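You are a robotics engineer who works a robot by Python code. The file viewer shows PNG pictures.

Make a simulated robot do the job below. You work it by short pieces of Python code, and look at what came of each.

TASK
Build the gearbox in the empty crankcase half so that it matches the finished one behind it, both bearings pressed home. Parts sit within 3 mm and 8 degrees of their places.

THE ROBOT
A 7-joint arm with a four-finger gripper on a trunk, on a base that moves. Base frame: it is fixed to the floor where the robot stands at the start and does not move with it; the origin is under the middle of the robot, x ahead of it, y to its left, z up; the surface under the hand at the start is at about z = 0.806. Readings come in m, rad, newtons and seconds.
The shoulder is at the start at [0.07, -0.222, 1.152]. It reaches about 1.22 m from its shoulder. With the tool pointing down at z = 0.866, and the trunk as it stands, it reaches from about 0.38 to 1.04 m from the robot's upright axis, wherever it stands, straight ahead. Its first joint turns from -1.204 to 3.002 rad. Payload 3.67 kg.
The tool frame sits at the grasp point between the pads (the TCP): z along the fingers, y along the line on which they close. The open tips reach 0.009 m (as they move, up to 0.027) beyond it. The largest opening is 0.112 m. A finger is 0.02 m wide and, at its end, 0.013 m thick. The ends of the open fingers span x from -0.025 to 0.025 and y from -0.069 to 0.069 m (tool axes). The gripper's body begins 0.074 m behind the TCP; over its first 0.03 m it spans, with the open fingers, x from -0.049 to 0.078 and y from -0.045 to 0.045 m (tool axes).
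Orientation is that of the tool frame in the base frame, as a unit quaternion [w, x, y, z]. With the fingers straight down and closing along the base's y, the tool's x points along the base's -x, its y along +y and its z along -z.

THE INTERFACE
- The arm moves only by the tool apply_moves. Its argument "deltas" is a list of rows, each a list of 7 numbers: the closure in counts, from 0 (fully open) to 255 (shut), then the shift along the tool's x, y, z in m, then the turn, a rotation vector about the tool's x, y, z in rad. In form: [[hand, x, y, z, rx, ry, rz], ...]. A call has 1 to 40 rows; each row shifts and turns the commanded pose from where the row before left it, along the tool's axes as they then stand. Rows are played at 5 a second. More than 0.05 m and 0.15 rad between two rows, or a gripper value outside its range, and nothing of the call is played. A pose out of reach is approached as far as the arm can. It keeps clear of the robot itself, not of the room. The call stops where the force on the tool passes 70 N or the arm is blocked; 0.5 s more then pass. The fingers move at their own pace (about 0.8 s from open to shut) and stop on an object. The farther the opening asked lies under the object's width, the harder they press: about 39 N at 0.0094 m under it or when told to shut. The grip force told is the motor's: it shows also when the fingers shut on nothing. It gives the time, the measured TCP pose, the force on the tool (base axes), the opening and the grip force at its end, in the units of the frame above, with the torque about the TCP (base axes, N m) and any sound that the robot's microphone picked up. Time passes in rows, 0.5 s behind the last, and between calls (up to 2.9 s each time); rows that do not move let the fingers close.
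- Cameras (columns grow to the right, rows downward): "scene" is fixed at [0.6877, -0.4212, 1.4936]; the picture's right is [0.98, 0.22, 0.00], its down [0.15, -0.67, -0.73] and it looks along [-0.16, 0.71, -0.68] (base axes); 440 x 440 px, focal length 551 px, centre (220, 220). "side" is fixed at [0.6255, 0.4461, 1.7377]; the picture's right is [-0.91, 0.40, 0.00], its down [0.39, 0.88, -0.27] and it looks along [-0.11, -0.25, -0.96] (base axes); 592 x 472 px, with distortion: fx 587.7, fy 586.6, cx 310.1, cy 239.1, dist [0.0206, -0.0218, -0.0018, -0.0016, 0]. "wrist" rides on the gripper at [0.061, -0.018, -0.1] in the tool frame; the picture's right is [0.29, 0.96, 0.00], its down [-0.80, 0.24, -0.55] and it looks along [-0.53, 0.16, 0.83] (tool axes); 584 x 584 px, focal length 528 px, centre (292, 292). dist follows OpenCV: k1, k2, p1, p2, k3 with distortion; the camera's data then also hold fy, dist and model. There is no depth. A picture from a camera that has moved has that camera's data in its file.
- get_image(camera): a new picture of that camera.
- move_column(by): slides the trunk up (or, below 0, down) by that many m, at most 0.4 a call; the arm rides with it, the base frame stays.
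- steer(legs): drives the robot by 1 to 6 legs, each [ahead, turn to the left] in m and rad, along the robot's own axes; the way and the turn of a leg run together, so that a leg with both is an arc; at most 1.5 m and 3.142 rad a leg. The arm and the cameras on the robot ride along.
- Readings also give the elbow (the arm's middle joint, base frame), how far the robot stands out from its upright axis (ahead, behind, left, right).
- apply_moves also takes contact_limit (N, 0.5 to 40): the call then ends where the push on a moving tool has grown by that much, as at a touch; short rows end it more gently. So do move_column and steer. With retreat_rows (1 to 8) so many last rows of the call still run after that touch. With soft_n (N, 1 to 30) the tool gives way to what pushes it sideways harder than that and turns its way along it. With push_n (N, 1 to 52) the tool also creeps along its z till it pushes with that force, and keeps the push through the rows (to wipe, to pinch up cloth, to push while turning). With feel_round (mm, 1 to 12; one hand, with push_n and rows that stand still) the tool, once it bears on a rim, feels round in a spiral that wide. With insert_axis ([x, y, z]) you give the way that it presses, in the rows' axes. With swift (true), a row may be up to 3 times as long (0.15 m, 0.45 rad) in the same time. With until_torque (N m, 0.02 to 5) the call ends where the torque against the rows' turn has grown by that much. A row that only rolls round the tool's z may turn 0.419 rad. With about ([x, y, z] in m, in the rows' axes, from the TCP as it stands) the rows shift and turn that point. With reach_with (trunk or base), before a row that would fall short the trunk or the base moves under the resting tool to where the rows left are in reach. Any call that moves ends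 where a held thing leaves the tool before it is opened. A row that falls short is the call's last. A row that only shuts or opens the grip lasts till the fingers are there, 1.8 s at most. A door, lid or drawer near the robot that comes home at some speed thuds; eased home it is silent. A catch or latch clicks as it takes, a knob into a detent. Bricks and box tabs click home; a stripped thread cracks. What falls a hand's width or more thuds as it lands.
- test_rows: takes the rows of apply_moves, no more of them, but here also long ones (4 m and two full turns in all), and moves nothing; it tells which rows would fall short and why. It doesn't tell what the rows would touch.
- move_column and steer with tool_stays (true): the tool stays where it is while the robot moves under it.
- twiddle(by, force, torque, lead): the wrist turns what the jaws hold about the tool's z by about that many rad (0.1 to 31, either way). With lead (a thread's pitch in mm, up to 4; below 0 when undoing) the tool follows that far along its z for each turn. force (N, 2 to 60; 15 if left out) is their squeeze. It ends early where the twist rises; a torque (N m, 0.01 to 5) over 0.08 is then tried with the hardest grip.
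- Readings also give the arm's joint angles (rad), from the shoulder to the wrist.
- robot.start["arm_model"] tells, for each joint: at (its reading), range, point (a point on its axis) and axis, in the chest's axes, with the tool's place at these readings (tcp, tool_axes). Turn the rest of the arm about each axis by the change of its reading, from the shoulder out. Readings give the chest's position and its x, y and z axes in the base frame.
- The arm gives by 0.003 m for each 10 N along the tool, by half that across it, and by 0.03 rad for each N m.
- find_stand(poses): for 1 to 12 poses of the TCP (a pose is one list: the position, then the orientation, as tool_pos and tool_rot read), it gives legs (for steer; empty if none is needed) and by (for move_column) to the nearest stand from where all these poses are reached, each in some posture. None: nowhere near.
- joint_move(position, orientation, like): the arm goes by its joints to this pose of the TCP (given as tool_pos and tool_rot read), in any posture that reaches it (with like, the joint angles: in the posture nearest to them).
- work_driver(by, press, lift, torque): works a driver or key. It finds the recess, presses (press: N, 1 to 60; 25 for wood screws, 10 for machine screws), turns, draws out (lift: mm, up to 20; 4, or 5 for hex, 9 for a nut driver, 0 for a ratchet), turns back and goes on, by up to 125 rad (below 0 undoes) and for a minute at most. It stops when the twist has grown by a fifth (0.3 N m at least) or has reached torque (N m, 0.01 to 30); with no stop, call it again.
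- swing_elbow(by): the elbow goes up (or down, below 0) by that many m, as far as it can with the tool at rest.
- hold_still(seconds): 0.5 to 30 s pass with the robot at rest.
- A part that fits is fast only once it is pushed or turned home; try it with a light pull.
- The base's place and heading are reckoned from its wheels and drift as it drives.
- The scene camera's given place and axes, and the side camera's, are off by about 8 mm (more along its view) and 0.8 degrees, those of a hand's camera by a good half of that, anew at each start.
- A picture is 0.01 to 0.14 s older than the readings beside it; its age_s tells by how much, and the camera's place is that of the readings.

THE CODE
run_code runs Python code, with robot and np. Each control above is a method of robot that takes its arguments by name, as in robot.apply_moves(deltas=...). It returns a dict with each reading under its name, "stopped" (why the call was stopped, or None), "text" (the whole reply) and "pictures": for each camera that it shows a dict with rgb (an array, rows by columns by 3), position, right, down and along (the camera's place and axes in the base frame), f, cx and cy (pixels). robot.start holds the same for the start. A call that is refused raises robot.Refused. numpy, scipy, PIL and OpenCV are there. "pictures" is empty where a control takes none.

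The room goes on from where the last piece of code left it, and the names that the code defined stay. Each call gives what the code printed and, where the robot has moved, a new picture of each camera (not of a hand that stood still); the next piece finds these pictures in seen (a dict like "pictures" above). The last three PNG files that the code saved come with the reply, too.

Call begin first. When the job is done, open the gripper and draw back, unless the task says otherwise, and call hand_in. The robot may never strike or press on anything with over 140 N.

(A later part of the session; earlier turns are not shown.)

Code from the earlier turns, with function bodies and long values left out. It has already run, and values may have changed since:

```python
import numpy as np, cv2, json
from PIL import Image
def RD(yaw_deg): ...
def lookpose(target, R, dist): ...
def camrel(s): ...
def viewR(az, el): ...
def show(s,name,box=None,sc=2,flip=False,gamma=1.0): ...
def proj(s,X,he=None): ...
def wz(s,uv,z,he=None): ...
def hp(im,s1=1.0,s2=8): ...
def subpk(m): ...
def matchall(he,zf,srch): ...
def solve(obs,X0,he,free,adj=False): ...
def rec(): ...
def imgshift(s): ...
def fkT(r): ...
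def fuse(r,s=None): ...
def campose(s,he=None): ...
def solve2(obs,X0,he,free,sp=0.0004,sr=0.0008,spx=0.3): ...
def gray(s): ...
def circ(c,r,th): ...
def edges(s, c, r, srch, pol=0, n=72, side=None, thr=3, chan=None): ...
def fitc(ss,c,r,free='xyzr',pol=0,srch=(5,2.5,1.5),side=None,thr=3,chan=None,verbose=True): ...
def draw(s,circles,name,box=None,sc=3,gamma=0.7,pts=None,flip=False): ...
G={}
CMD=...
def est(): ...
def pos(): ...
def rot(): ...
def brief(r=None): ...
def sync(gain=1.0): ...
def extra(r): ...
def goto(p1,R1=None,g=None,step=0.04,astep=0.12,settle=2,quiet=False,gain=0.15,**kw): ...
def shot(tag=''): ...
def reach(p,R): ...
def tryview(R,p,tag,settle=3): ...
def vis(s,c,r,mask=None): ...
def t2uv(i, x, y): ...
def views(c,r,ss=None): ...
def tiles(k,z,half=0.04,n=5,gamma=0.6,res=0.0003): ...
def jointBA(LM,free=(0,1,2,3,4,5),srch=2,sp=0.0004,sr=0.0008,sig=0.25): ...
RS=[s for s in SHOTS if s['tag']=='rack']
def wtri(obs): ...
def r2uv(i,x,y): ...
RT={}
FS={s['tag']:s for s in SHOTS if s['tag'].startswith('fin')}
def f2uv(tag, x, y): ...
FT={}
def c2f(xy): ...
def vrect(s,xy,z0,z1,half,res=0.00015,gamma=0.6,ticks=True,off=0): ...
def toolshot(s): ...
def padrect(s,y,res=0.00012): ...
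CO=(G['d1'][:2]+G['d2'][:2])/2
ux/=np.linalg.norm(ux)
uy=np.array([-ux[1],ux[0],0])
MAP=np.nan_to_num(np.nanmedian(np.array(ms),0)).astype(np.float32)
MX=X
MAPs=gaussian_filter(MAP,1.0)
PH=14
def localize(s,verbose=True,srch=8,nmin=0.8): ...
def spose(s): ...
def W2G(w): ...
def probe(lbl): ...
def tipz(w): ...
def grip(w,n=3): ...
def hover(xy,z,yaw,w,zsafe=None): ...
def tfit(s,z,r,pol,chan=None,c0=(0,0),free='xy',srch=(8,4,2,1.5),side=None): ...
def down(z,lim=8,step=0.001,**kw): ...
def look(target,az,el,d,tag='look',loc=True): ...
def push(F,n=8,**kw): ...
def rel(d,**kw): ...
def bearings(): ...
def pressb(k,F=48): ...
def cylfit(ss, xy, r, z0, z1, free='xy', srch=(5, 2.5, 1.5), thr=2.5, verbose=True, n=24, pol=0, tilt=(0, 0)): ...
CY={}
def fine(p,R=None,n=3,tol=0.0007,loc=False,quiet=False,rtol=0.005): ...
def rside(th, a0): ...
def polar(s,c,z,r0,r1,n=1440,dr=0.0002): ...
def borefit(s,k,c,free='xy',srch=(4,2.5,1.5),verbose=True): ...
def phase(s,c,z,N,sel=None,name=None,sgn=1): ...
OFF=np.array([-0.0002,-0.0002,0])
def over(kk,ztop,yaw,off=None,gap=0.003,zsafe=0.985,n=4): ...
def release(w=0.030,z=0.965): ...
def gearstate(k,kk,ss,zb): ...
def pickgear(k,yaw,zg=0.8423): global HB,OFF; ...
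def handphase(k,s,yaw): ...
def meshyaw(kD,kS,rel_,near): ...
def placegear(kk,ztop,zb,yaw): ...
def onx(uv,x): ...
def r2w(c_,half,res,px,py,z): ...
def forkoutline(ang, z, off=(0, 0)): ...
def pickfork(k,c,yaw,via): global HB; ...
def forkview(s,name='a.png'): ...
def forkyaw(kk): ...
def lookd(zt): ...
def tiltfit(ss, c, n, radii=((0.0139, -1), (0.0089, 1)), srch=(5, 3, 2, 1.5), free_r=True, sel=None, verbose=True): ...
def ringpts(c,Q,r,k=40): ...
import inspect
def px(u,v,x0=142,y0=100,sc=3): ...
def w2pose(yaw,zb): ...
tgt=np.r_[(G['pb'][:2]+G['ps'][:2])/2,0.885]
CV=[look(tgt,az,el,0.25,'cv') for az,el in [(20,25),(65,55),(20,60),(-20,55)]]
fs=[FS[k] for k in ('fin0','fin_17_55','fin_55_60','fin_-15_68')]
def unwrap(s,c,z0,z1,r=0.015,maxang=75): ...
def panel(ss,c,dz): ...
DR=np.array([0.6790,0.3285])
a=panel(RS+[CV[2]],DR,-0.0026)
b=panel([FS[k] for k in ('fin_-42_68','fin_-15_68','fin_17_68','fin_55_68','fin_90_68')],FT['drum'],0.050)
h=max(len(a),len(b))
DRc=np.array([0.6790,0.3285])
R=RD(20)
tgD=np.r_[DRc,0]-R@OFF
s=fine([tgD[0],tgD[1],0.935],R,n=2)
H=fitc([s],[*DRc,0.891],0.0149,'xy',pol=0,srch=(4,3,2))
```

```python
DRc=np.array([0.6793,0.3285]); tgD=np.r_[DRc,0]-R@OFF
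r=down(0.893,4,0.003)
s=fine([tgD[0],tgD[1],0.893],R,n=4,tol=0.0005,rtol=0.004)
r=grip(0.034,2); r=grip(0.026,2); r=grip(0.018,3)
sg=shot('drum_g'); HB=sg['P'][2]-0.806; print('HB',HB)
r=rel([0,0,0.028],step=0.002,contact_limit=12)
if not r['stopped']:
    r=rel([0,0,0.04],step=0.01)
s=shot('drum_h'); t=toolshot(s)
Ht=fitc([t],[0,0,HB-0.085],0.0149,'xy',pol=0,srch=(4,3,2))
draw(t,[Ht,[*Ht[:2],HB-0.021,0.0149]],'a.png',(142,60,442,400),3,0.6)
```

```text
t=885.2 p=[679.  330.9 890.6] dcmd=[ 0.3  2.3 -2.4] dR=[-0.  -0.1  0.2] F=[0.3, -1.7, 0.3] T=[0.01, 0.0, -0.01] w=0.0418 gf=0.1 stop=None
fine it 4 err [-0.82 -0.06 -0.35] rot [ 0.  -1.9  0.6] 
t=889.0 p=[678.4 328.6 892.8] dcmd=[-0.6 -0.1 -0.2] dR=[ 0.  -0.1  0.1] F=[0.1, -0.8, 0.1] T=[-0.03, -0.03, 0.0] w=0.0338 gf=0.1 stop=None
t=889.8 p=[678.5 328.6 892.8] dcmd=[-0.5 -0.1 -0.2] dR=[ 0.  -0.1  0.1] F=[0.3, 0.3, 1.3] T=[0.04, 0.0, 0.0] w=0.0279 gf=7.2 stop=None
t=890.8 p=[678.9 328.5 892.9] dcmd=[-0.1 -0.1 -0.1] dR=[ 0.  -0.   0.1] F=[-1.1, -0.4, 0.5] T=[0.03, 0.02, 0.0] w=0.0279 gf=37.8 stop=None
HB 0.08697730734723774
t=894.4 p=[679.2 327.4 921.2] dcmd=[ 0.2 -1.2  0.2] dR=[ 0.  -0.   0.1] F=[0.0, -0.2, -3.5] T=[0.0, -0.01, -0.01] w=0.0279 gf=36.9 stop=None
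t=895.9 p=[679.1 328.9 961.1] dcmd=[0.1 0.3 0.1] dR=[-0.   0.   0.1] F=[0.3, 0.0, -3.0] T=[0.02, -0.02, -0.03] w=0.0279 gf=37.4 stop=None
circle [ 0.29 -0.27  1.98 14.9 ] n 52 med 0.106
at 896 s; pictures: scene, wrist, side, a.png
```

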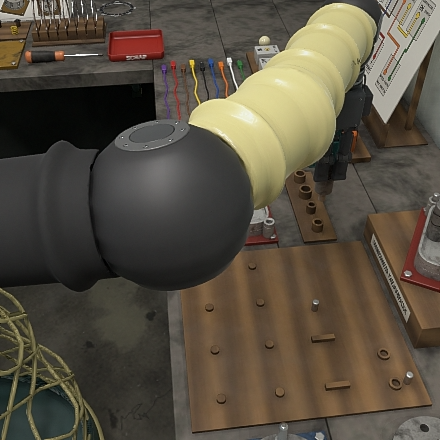

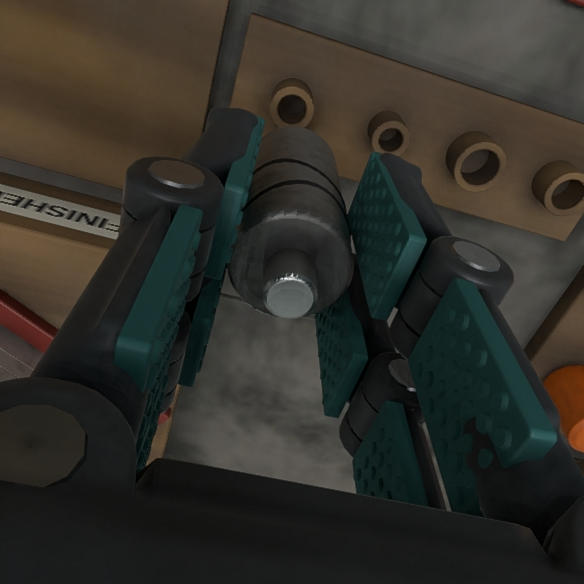

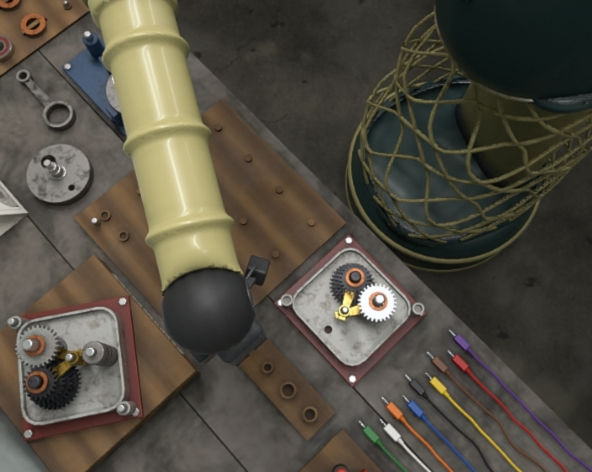

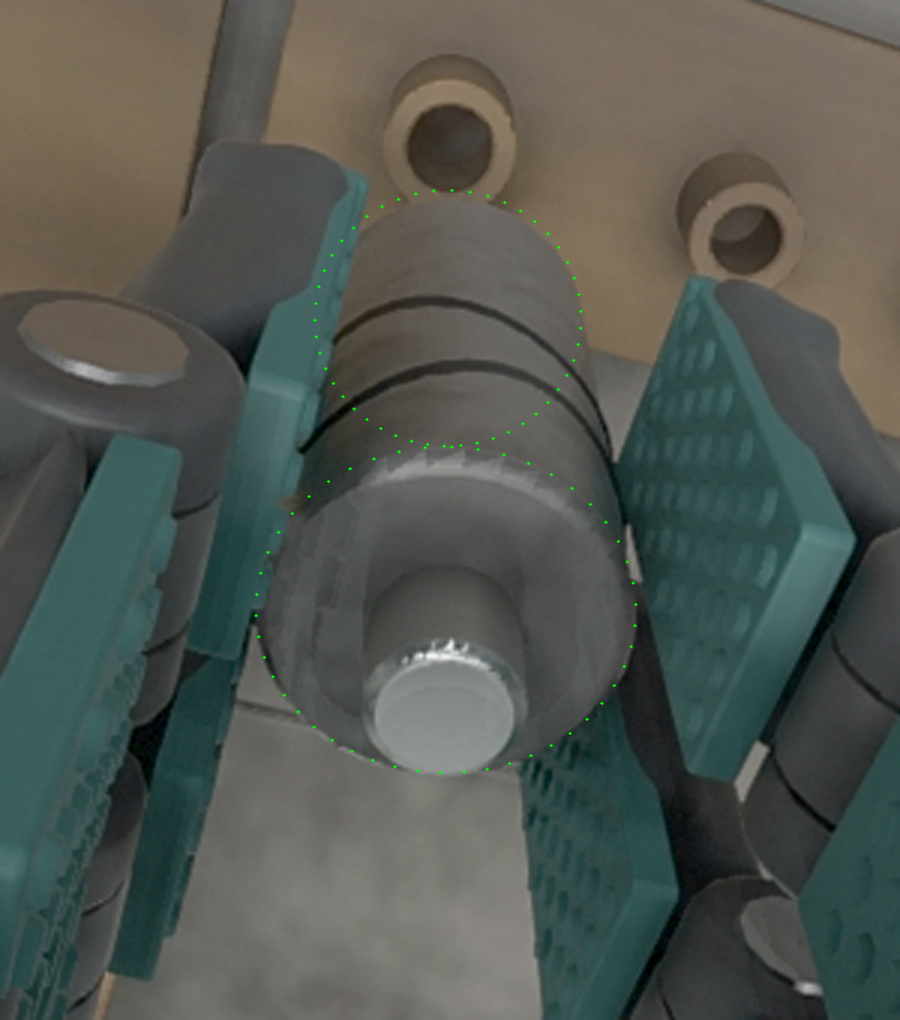

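```python
h0=fitc([sg,s][1:],[0.679,0.3285,0.824],0.0065,'xyr',pol=0,srch=(4,3,2))
print('grip pose',sg['P'], 'tip in tool', sg['R'].T@(np.r_[0.6790,0.3285,0.806]-sg['P']))
cy=cylfit([t],[0.0,-0.0002],0.0149,0.002,0.06,'y',srch=(3,2))
OFFD=np.array([-0.0002,-0.0002,0])
r=goto([*CMD['p'][:2],0.995],quiet=True,gain=0)
tg,s=over('drum',0.830,20,off=OFFD,gap=0.004,zsafe=0.995)
pm,Rm=spose(s); print('tip',pm+Rm@(OFFD+[0,0,HB]),G['drum'])
show(s,'a.png',(142,0,442,340),3,False,0.6)
```

```text
circle [679.01 328.34 824.     6.49] n 72 med 0.075
grip pose [0.6791 0.3284 0.893 ] tip in tool [0.0001 0.0001 0.087 ]
cyl [ 0.    0.04 14.9   0.    0.  ] n 32 med 0.16
t=899.4 p=[554.3 356.3 930.1] dcmd=[-0.9 -1.7  1.2] dR=[ 0.  -0.1  0.1] F=[0.2, 0.4, -3.2] T=[0.0, 0.02, 0.02] w=0.0279 gf=36.9 stop=None
fine it 4 err [-0.02 -0.08 -0.18] rot [-0.1 -0.8  0.8] loc
tip [0.5555 0.3578 0.8338] [0.5554 0.3578 0.8301 0.0062]
at 903 s; pictures: scene, wrist, side, a.png
```

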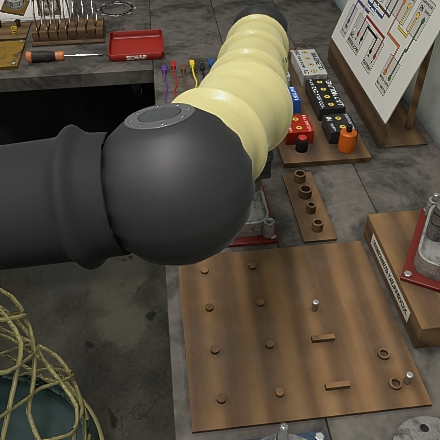

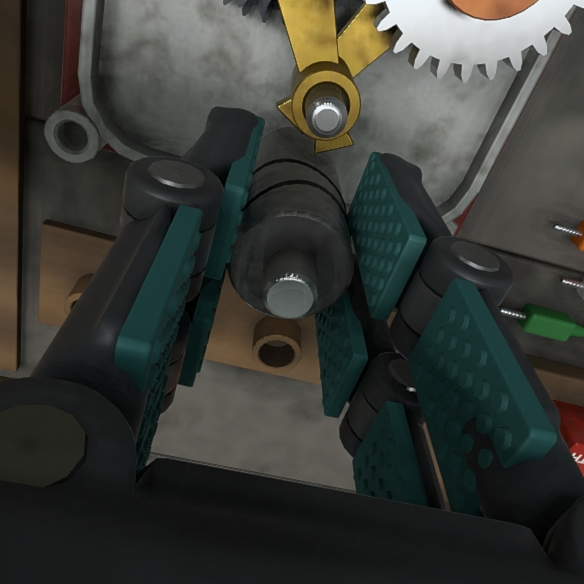

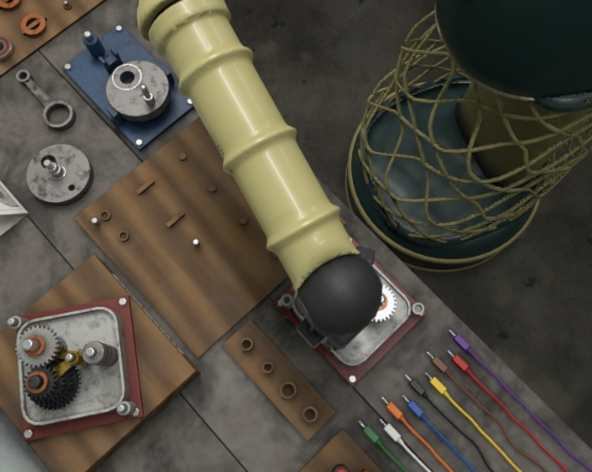

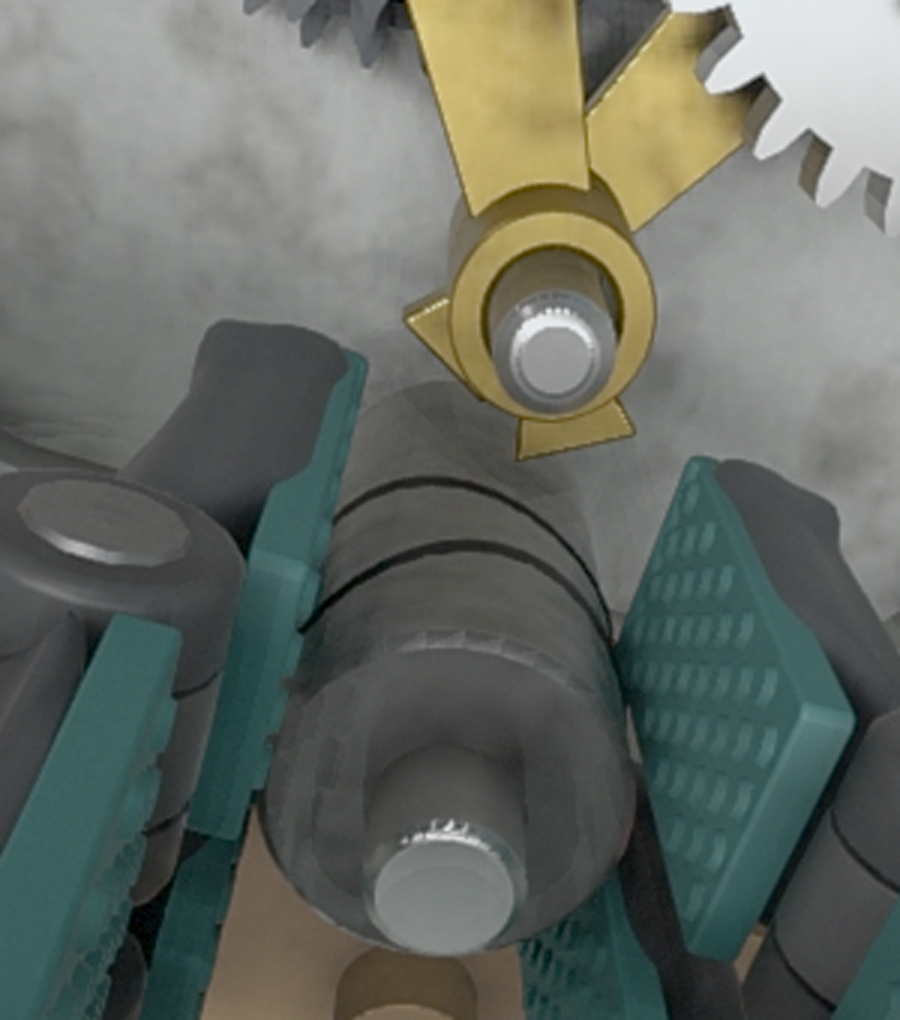

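```python
r=down(0.8075+HB,6,0.0008)
s=shot('in'); localize(s); pm,Rm=spose(s); print('tip',pm+Rm@(OFFD+[0,0,HB]),G['drum'])
```

```text
t=909.9 p=[555.8 359.  895.1] dcmd=[0.6 1.1 0.6] dR=[-0.1  0.2 -0.5] F=[-0.1, -0.8, -0.1] T=[-0.05, 0.05, 0.03] w=0.0279 gf=37.2 stop=None
loc n=24 adj=[-0.39 -0.51  0.08 -0.27 -0.06  1.04] med=0.26px
tip [0.5553 0.3579 0.8079] [0.5554 0.3578 0.8301 0.0062]
at 910 s; pictures: scene, wrist, side
```

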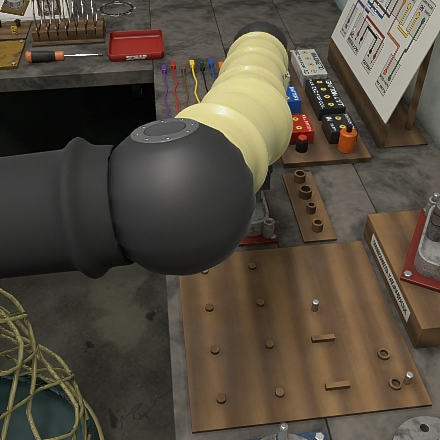

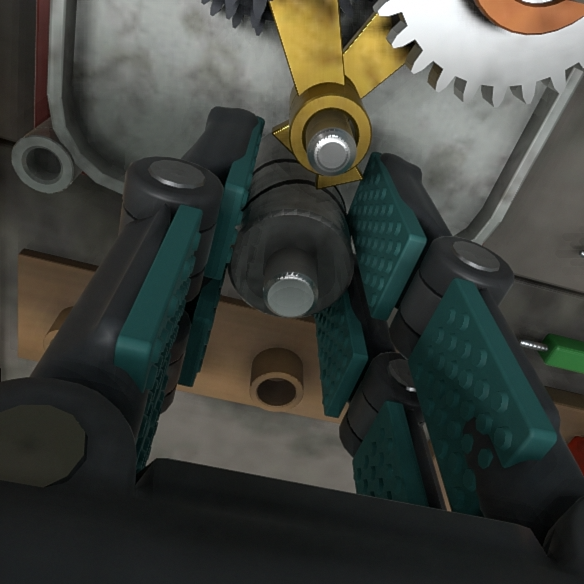

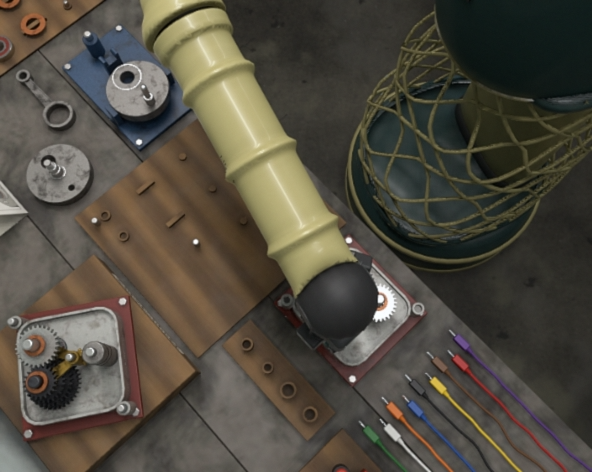

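```python
r=push(10,8)
s=shot('in'); localize(s); pm,Rm=spose(s); print('tip',pm+Rm@(OFFD+[0,0,HB]))
r=release(0.038,0.975)
s=shot('drum_done'); localize(s)
H=fitc([s],[*G['drum'][:2],0.8936],0.0149,'xy',pol=0,srch=(4,3,2))
draw(s,[H],'a.png',(142,0,442,340),3,0.6)
```

```text
t=911.7 p=[555.7 358.5 894.8] dcmd=[0.5 0.6 0.3] dR=[-0.1  0.2 -0.4] F=[0.0, 0.6, 5.0] T=[-0.01, 0.05, -0.01] w=0.0279 gf=37.2 stop=None
   >> mean force: [-0.36, -0.33, 5.52]
loc n=24 adj=[-0.31 -0.14  0.37 -0.2  -0.03  0.31] med=0.33px
tip [0.5553 0.3579 0.808 ]
t=913.6 p=[555.  358.8 893.9] dcmd=[-0.2  0.9 -0.4] dR=[-0.2  0.3 -0.4] F=[0.2, 0.5, -0.5] T=[0.01, -0.02, 0.01] w=0.0377 gf=0.0 stop=None
loc n=43 adj=[ 0.1   0.01  0.24  0.01 -0.07  0.11] med=0.15px
circle [555.04 357.78 893.6   14.9 ] n 45 med 0.147
at 917 s; pictures: scene, wrist, side, a.png
```

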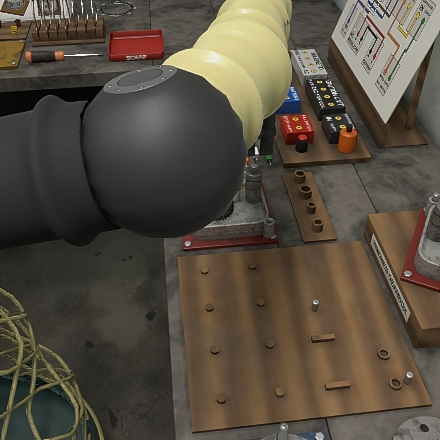

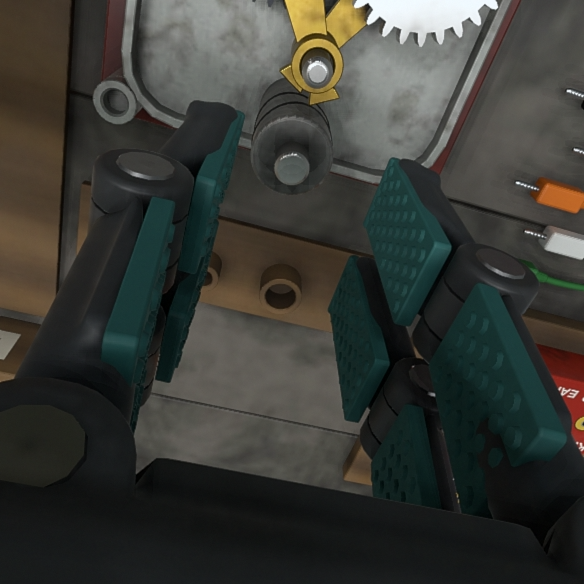

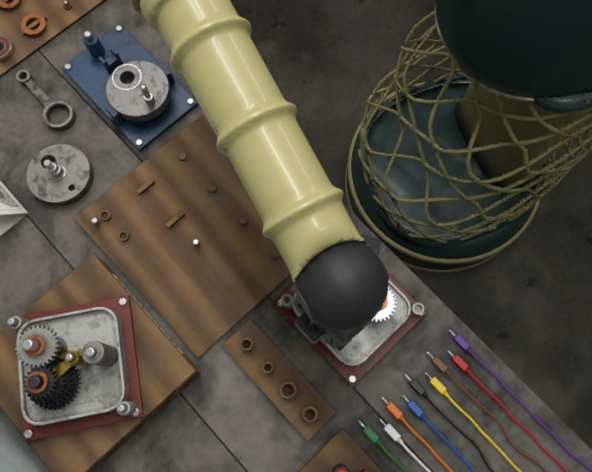

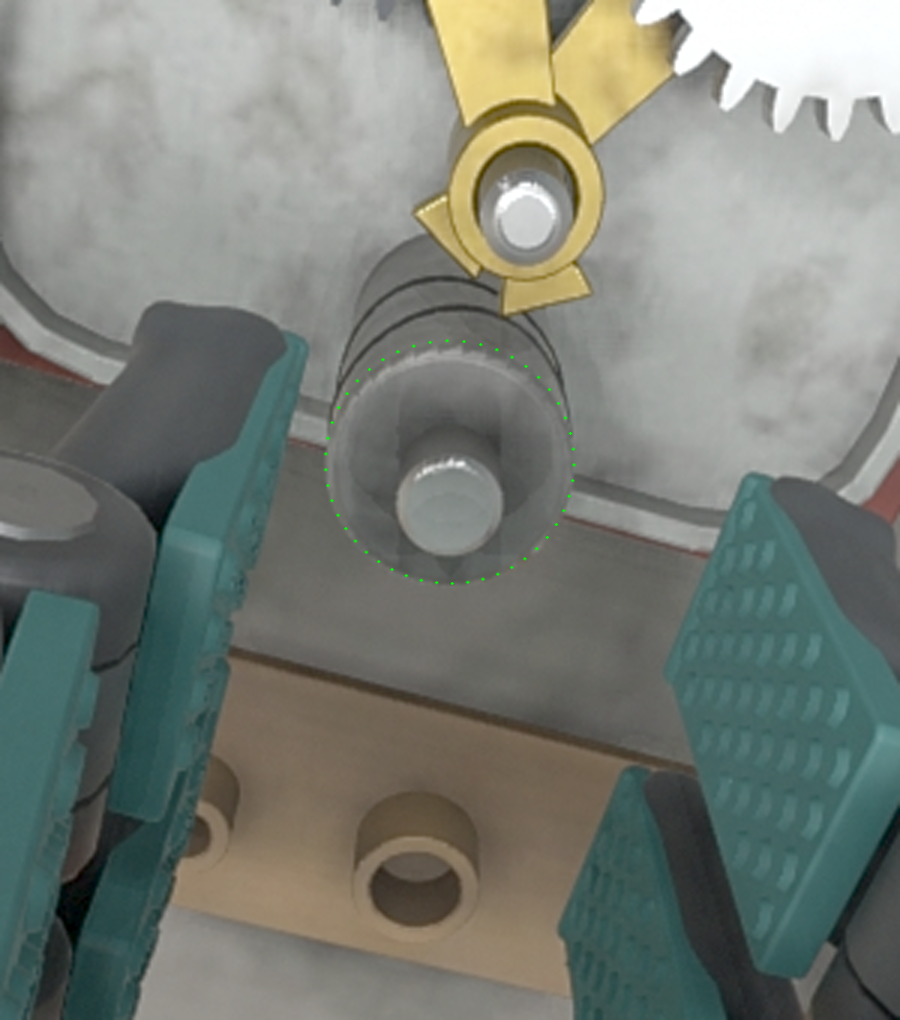

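```python
OFFP=np.array([0.017,-0.0002,0])
PP={'P1':np.array([0.6944,0.1449]),'P2':np.array([0.8321,0.0472])}
def pinfit(s,xy,verbose=True):
    H=fitc([s],[*xy,0.8243],0.0048,'xy',pol=0,srch=(4,2.5,1.5),verbose=verbose)
    return H
R=RD(20); tgP=np.r_[PP['P1'],0]-R@OFFP
hover(tgP,0.870,20,0.026,zsafe=0.99)
s=fine([tgP[0],tgP[1],0.860],R,n=2)
H=pinfit(s,PP['P1'])
draw(s,[H,[*H[:2],0.806,0.0048]],'a.png',(232,80,372,220),7,0.6)
```

```text
t=921.8 p=[711.6 149.  868.9] dcmd=[ 1.3 -1.9 -1.1] dR=[ 0.3 -0.   0. ] F=[0.4, -1.1, 0.0] T=[0.02, 0.03, -0.03] w=0.0257 gf=0.0 stop=None
fine it 1 err [-0.07  0.42 -0.22] rot [ 3.5 -0.7 -0.3] 
circle [694.59 145.17 824.3    4.8 ] n 36 med 0.128
at 922 s; pictures: scene, wrist, side, a.png
```

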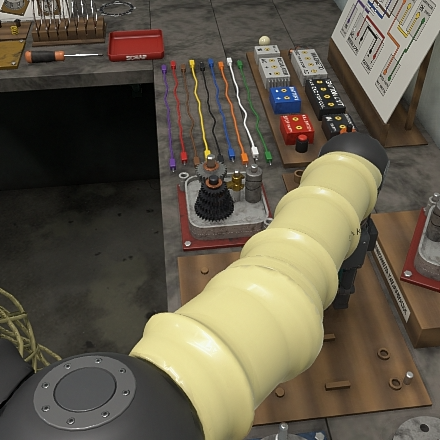

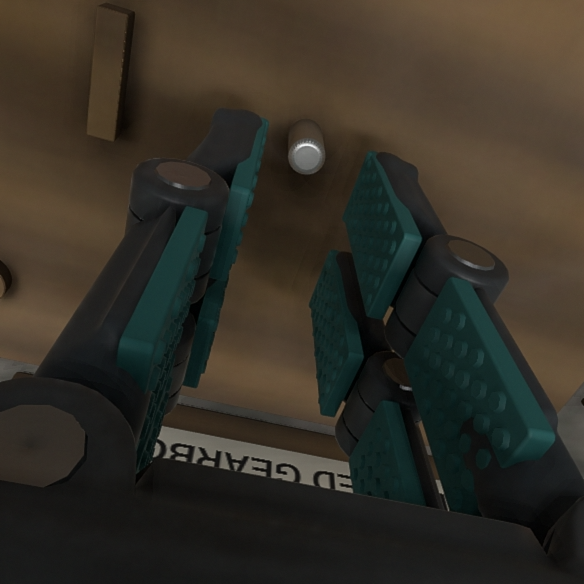

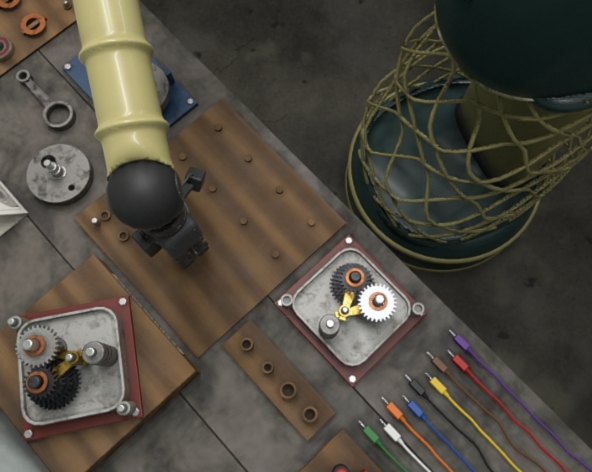

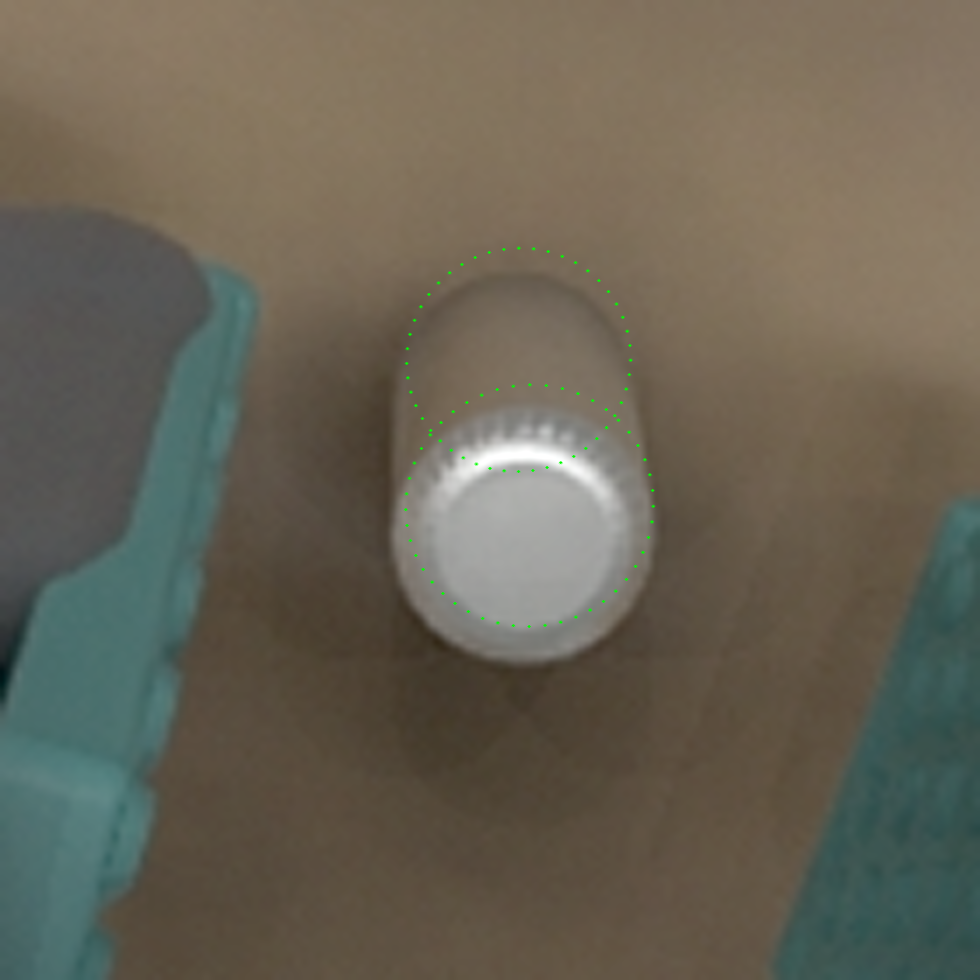

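```python
PV=[s]
r=goto([*CMD['p'][:2],0.885],g=W2G(0.06),quiet=True,gain=0)
for az,el in [(20,55),(100,55)]:
    Rv=viewR(az,el); print(lookpose([0.6944,0.1449,0.816],Rv,0.20))
    PV.append(look([0.6944,0.1449,0.816],az,el,0.20,'pin',loc=False))
cy=cylfit(PV[1:],[0.6950,0.1450],0.005,0.810,0.821,'xyr',srch=(4,2.5,1.5))
Ht=fitc(PV,[*cy[:2],0.826],0.0036,'xyzr',pol=0,srch=(3,2,1.2))
ims=[]
for q in PV:
    u=proj(q,[*cy[:2],0.816]).astype(int); ims.append(draw(q,[Ht,[*cy[:2],0.8075,cy[2]],[*cy[:2],Ht[2]-0.0014,cy[2]]],None,(u[0]-35,u[1]-50,u[0]+35,u[1]+50),7,0.6))
Image.fromarray(np.hstack(ims)).save('a.png')
```

```text
[0.6306 0.1212 0.8609]
[0.7066 0.0779 0.8609]
cyl [693.61 144.58   4.97   0.     0.  ] n 90 med 0.072
circle [693.82 144.55 825.64   4.36] n 115 med 0.135
at 928 s; pictures: scene, wrist, side, a.png
```

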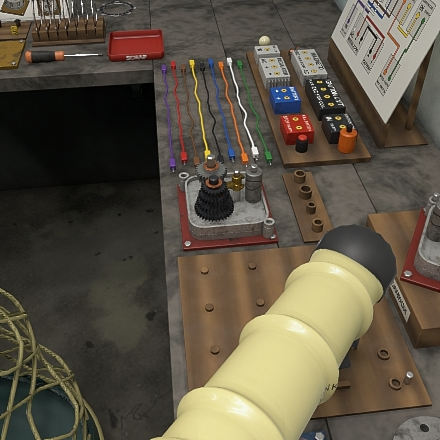

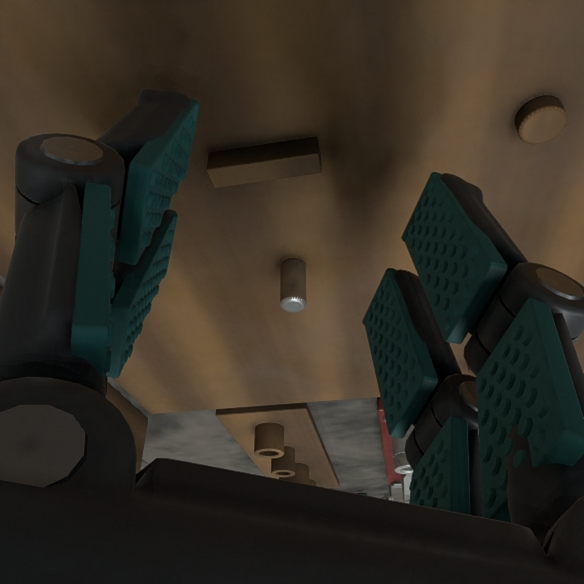

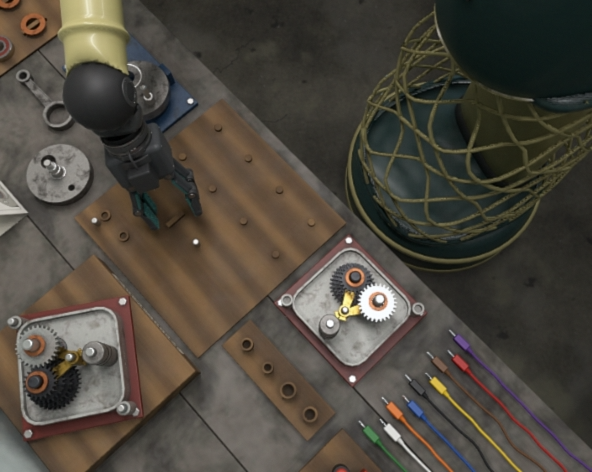

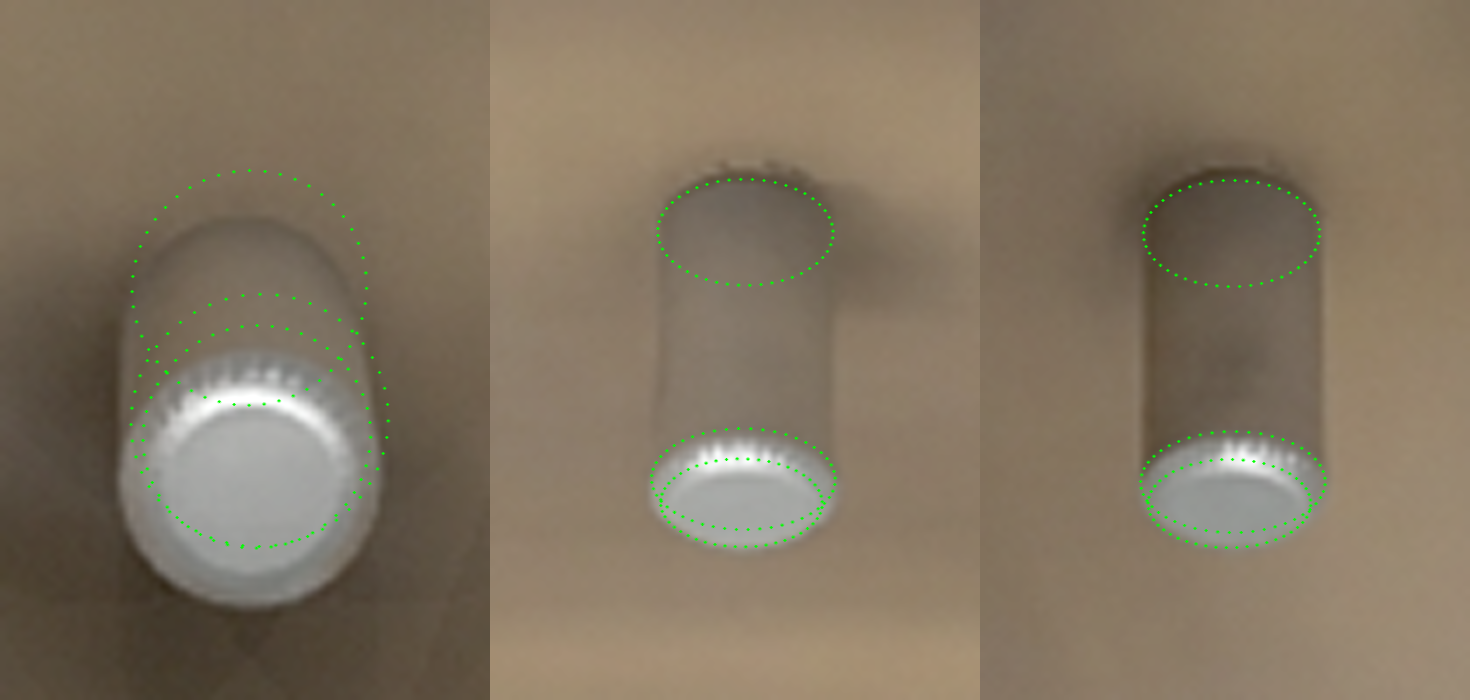

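```python
def pinblob(s,xy,z=0.8255,half=0.009):
    # centroid of the bright top in a rectified patch
    g=np.arange(-half,half,0.0001); X,Y=np.meshgrid(g+xy[0],g+xy[1]); uv=proj(s,np.stack([X,Y,X*0+z],-1)).astype(np.float32)
    im=cv2.remap(np.ascontiguousarray(s['rgb'][...,2]).astype(np.float32),uv[...,0],uv[...,1],cv2.INTER_LINEAR)
    k=np.zeros((121,121),np.float32); cv2.circle(k,(60,60),58,-1,-1); cv2.circle(k,(60,60),46,0,-1); n=-k.sum(); cv2.circle(k,(60,60),46,1,-1); k[k<0]*=(k[k>0].sum()/n)
    im=np.minimum(im,np.percentile(im,88))
    f=cv2.filter2D(im,-1,k); j,i=np.unravel_index(f.argmax(),f.shape); return np.array([X[j,i],Y[j,i]])
r=goto([*CMD['p'][:2],0.89],quiet=True,gain=0,settle=0)
PP['P1']=np.array([0.6945,0.1448]); tgP=np.r_[PP['P1'],0]-R@OFFP
hover(tgP,0.880,20,0.026)
s=fine([tgP[0],tgP[1],0.860],R,n=2)
b=pinblob(s,PP['P1']); print(b)
draw(s,[[*b,0.826,0.0036],[*b,0.8246,0.00497],[*b,0.8075,0.00497]],'a.png',(232,80,372,220),7,0.6)
```

```text
t=931.1 p=[709.6 152.3 878.4] dcmd=[-0.8  1.5 -1.6] dR=[ 0.1 -0.2  0.2] F=[0.7, 1.4, 0.2] T=[-0.03, 0.01, 0.02] w=0.0256 gf=0.0 stop=None
fine it 2 err [ 0.99  0.58 -0.52] rot [1.8 0.  0.2] 
[0.6943 0.1455]
at 933 s; pictures: scene, wrist, side, a.png
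```

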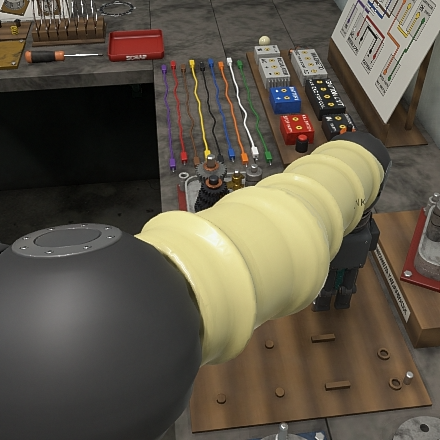

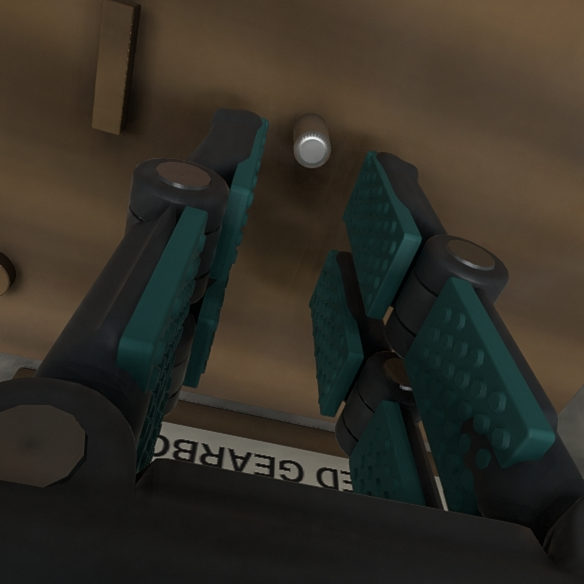

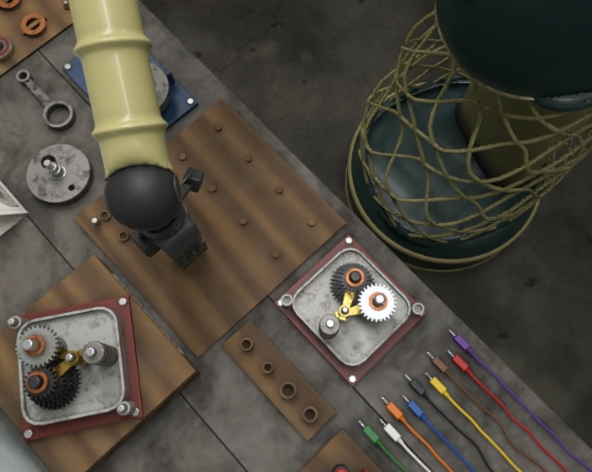

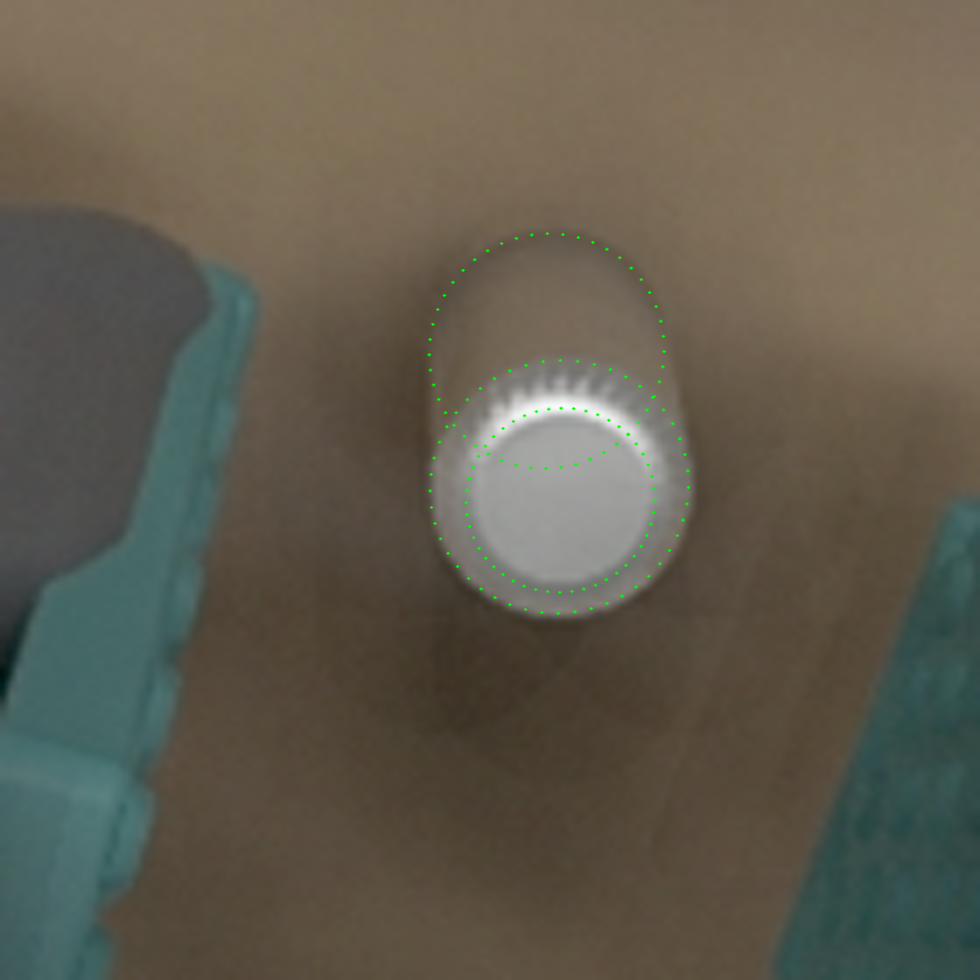

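```python
def pickpin(k,yaw,zg=0.8442):
    global HB,PINL
    R=RD(yaw); tgP=np.r_[PP[k],0]-R@OFFP
    r=grip(0.020,2)
    r=down(zg,3,0.0015)
    for i in range(6):
        s=shot('pin'); pm,Rm=spose(s); b=pinblob(s,PP[k]); l=Rm.T@(np.r_[b,0.826]-pm)
        print('pin in tool',np.round(l*1e3,2),'z',pm[2].round(4))
        if abs(l[1]+0.0002)<0.0006 and abs(l[0]-OFFP[0])<0.0018 and abs(pm[2]-zg)<0.001: break
        d=0.6*(R@np.array([l[0]-OFFP[0],l[1]+0.0002,0])); d[2]=0.5*(zg-pm[2])
        r=rel(d,quiet=True)
    else: return None
    r=grip(0.0135,2); r=grip(0.006,3); r=grip(0.002,2)
    sg=shot(k+'_g'); HB=sg['P'][2]-0.806; print('HB',HB); PINL=l
    r=rel([0,0,0.012],step=0.003,contact_limit=10,quiet=True)
    r=rel([0,0,0.03],step=0.012)
    return shot(k+'_h')
PP['P1']=np.array([0.6945,0.1451])
s=pickpin('P1',20)
if s is not None:
    t=toolshot(s); draw(t,[[*PINL[:1],-0.0002,HB-0.020,0.0036],[PINL[0],-0.0002,HB-0.0186,0.00497],[PINL[0],-0.0002,HB-0.0015,0.00497]],'a.png',(242,100,382,240),7,0.6)
```

```text
t=933.4 p=[710.5 151.7 860.5] dcmd=[0.1 0.9 0.5] dR=[0.1 0.  0.1] F=[-0.1, 0.1, 0.2] T=[0.01, -0.02, -0.01] w=0.0194 gf=0.1 stop=None
t=936.2 p=[709.7 150.4 843.5] dcmd=[-0.7 -0.4 -0.7] dR=[ 0.1  0.  -0. ] F=[-0.2, -0.1, 0.5] T=[0.0, 0.02, 0.03] w=0.0194 gf=0.1 stop=None
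pin in tool [17.7  -0.01 17.76] z 0.8438
t=937.0 p=[708.7 150.4 843.8] dcmd=[-1.7 -0.4 -0.4] dR=[ 0.1 -0.   0. ] F=[-0.4, -0.7, -0.6] T=[-0.01, -0.03, 0.01] w=0.0136 gf=0.0 stop=None
t=938.0 p=[708.5 150.4 843.8] dcmd=[-1.9 -0.4 -0.4] dR=[0.1 0.  0.1] F=[0.3, -0.6, 0.4] T=[-0.02, 0.03, -0.02] w=0.0101 gf=14.9 stop=None
t=938.8 p=[709.  150.  843.4] dcmd=[-1.4 -0.8 -0.8] dR=[0.1 0.1 0. ] F=[0.2, -0.9, 0.5] T=[0.0, -0.02, 0.0] w=0.0101 gf=39.0 stop=None
HB 0.03716075628922366
t=941.7 p=[709.2 150.  886.1] dcmd=[-1.2 -0.8 -0.1] dR=[0.1 0.1 0.1] F=[0.7, -0.7, 0.0] T=[0.02, 0.0, -0.03] w=0.0101 gf=38.8 stop=None
at 942 s; pictures: scene, wrist, side, a.png
```

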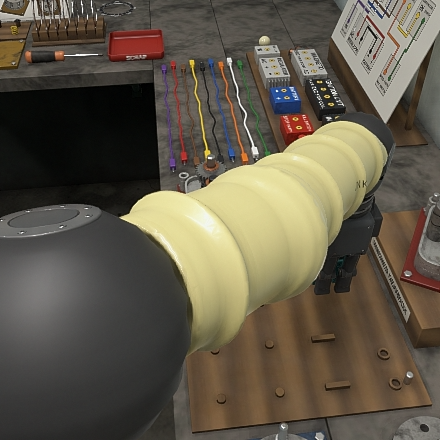

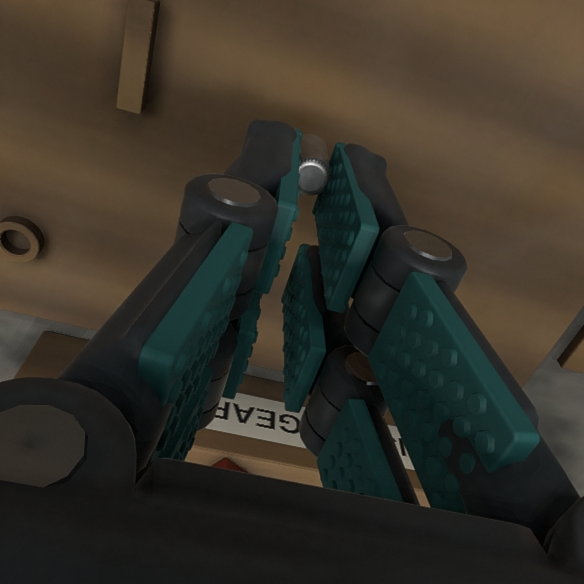

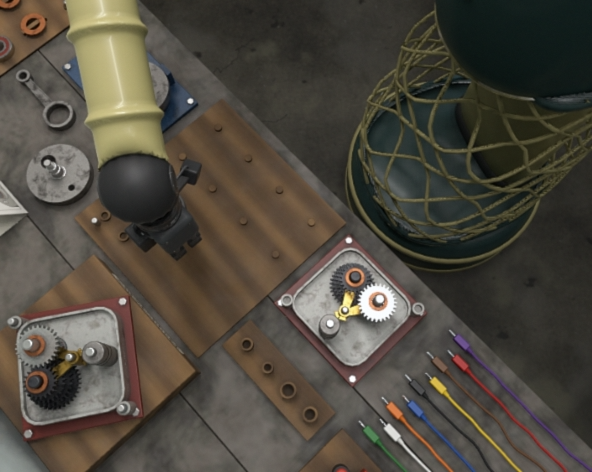

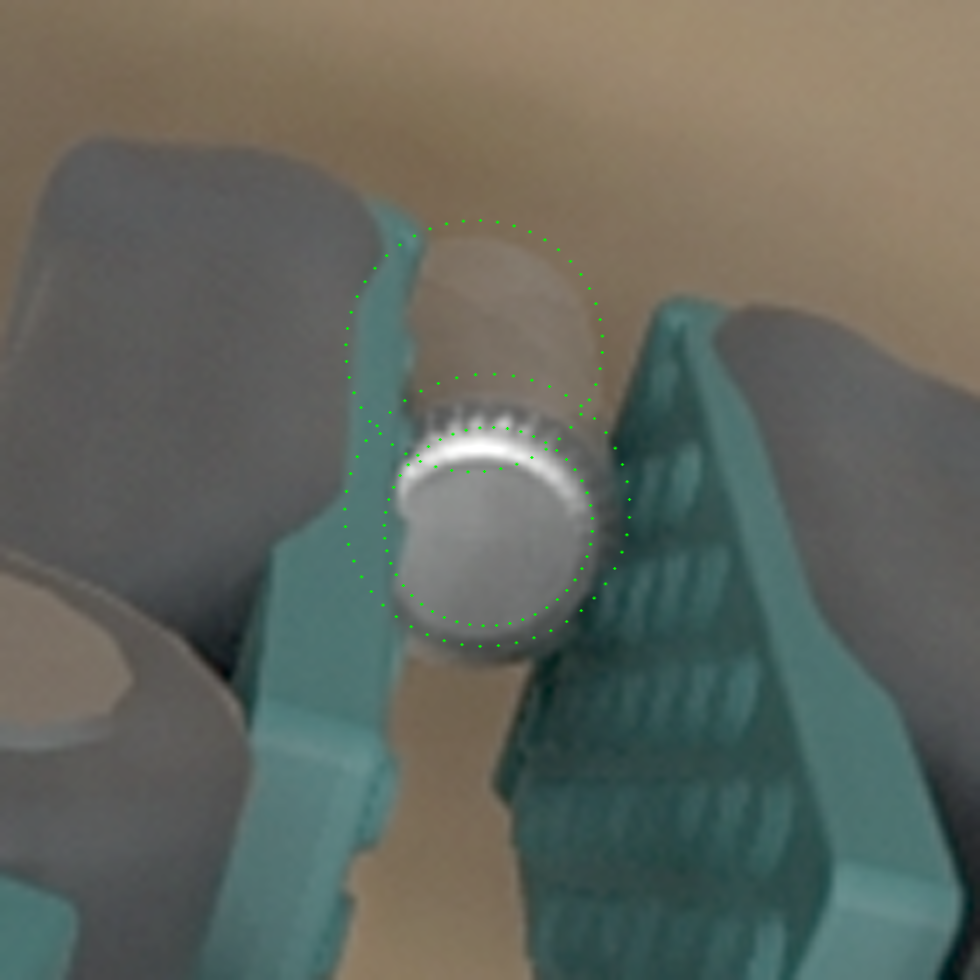

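```python
OFP=np.array([0.0170,-0.0002,0])
tg,s=over('d2',0.841,20,off=OFP,gap=0.003,zsafe=0.96)
pm,Rm=spose(s); tip=pm+Rm@(OFP+[0,0,HB]); print('tip',tip,G['d2'])
draw(s,[G['d2'],[*G['d2'][:3],0.009]],'a.png',(242,70,382,210),7,0.6)
```

```text
t=945.2 p=[611.8 297.3 889.4] dcmd=[-0.6 -0.7 -0.8] dR=[0. 0. 0.] F=[0.6, 0.8, -0.5] T=[0.0, -0.02, -0.03] w=0.0101 gf=38.5 stop=None
Traceback (most recent call last):
  File "code108", line 2, in <module>
    tg,s=over('d2',0.841,20,off=OFP,gap=0.003,zsafe=0.96)
         ~~~~^^^^^^^^^^^^^^^^^^^^^^^^^^^^^^^^^^^^^^^^^^^^
  File "code52", line 6, in over
    s=fine([tg[0],tg[1],ztop+gap+HB],R,loc=True,tol=0.0004,n=n)
  File "code41", line 6, in fine
    if loc: localize(s,False)
            ~~~~~~~~^^^^^^^^^
  File "code25", line 34, in localize
    i0=i-PH-srch;j0=j-PH-srch
       ~^~~
TypeError: unsupported operand type(s) for -: 'str' and 'int'
at 945 s; pictures: scene, wrist, side
```

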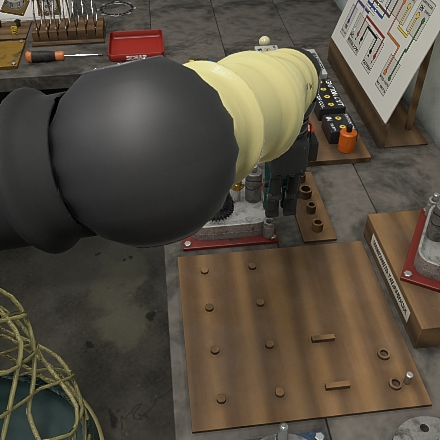

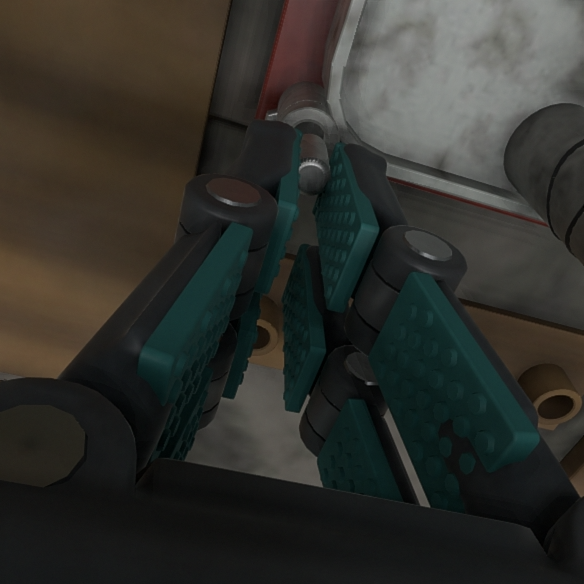

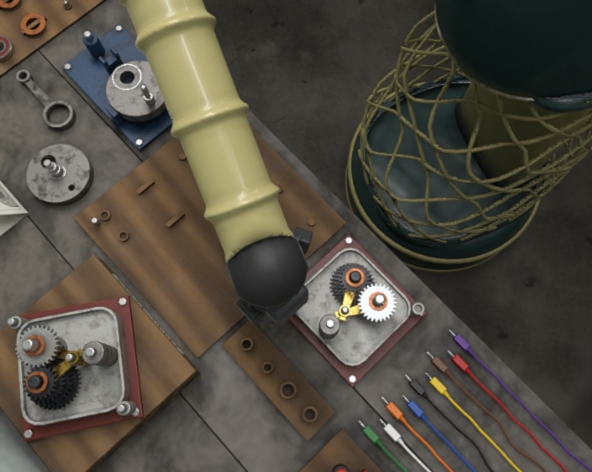

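```python
PINS=dict(PP)
def _mkpp():
    a=np.abs((MX[...,:2]-CO)@ux[:2]);b=np.abs((MX[...,:2]-CO)@uy[:2])
    good=(a<0.060)&(b<0.060)&(np.hypot(np.maximum(a-0.04,0),np.maximum(b-0.04,0))<0.02)
    for k in ['pb','ps','rod','drum']: good&=np.linalg.norm(MX[...,:2]-G[k][:2],axis=-1)>G[k][3]+0.009
    out=[]
    for i in range(PH,MAP.shape[0]-PH,16):
        for j in range(PH,MAP.shape[1]-PH,16):
            if good[i,j]:
                T=MAPs[i-PH:i+PH+1,j-PH:j+PH+1]; gy,gx=np.gradient(T); ev=np.linalg.eigvalsh([[(gx*gx).mean(),(gx*gy).mean()],[(gx*gy).mean(),(gy*gy).mean()]])
                if ev[0]>6e-6: out.append((i,j))
    return out
PP=_mkpp(); print(len(PP))
exec(inspect.getsource(pickpin).replace('PP[k]','PINS[k]'))
R=RD(20); tg=np.r_[G['d2'][:2],0]-R@OFP
s=fine([tg[0],tg[1],0.841+0.003+HB],R,loc=True,tol=0.0004,n=4); localize(s)
pm,Rm=spose(s); tip=pm+Rm@(OFP+[0,0,HB]); print('tip',tip,G['d2'])
draw(s,[G['d2'],[*G['d2'][:3],0.009]],'a.png',(242,70,382,210),7,0.6)
```

```text
203
fine it 4 err [-0.27 -0.4  -0.08] rot [0.9 1.3 0.2] loc
loc n=25 adj=[-1.12  0.13  0.86  0.01  0.04  0.28] med=0.21px
tip [0.5962 0.2916 0.8439] [0.5965 0.292  0.84   0.0053]
at 948 s; pictures: scene, wrist, side, a.png
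```

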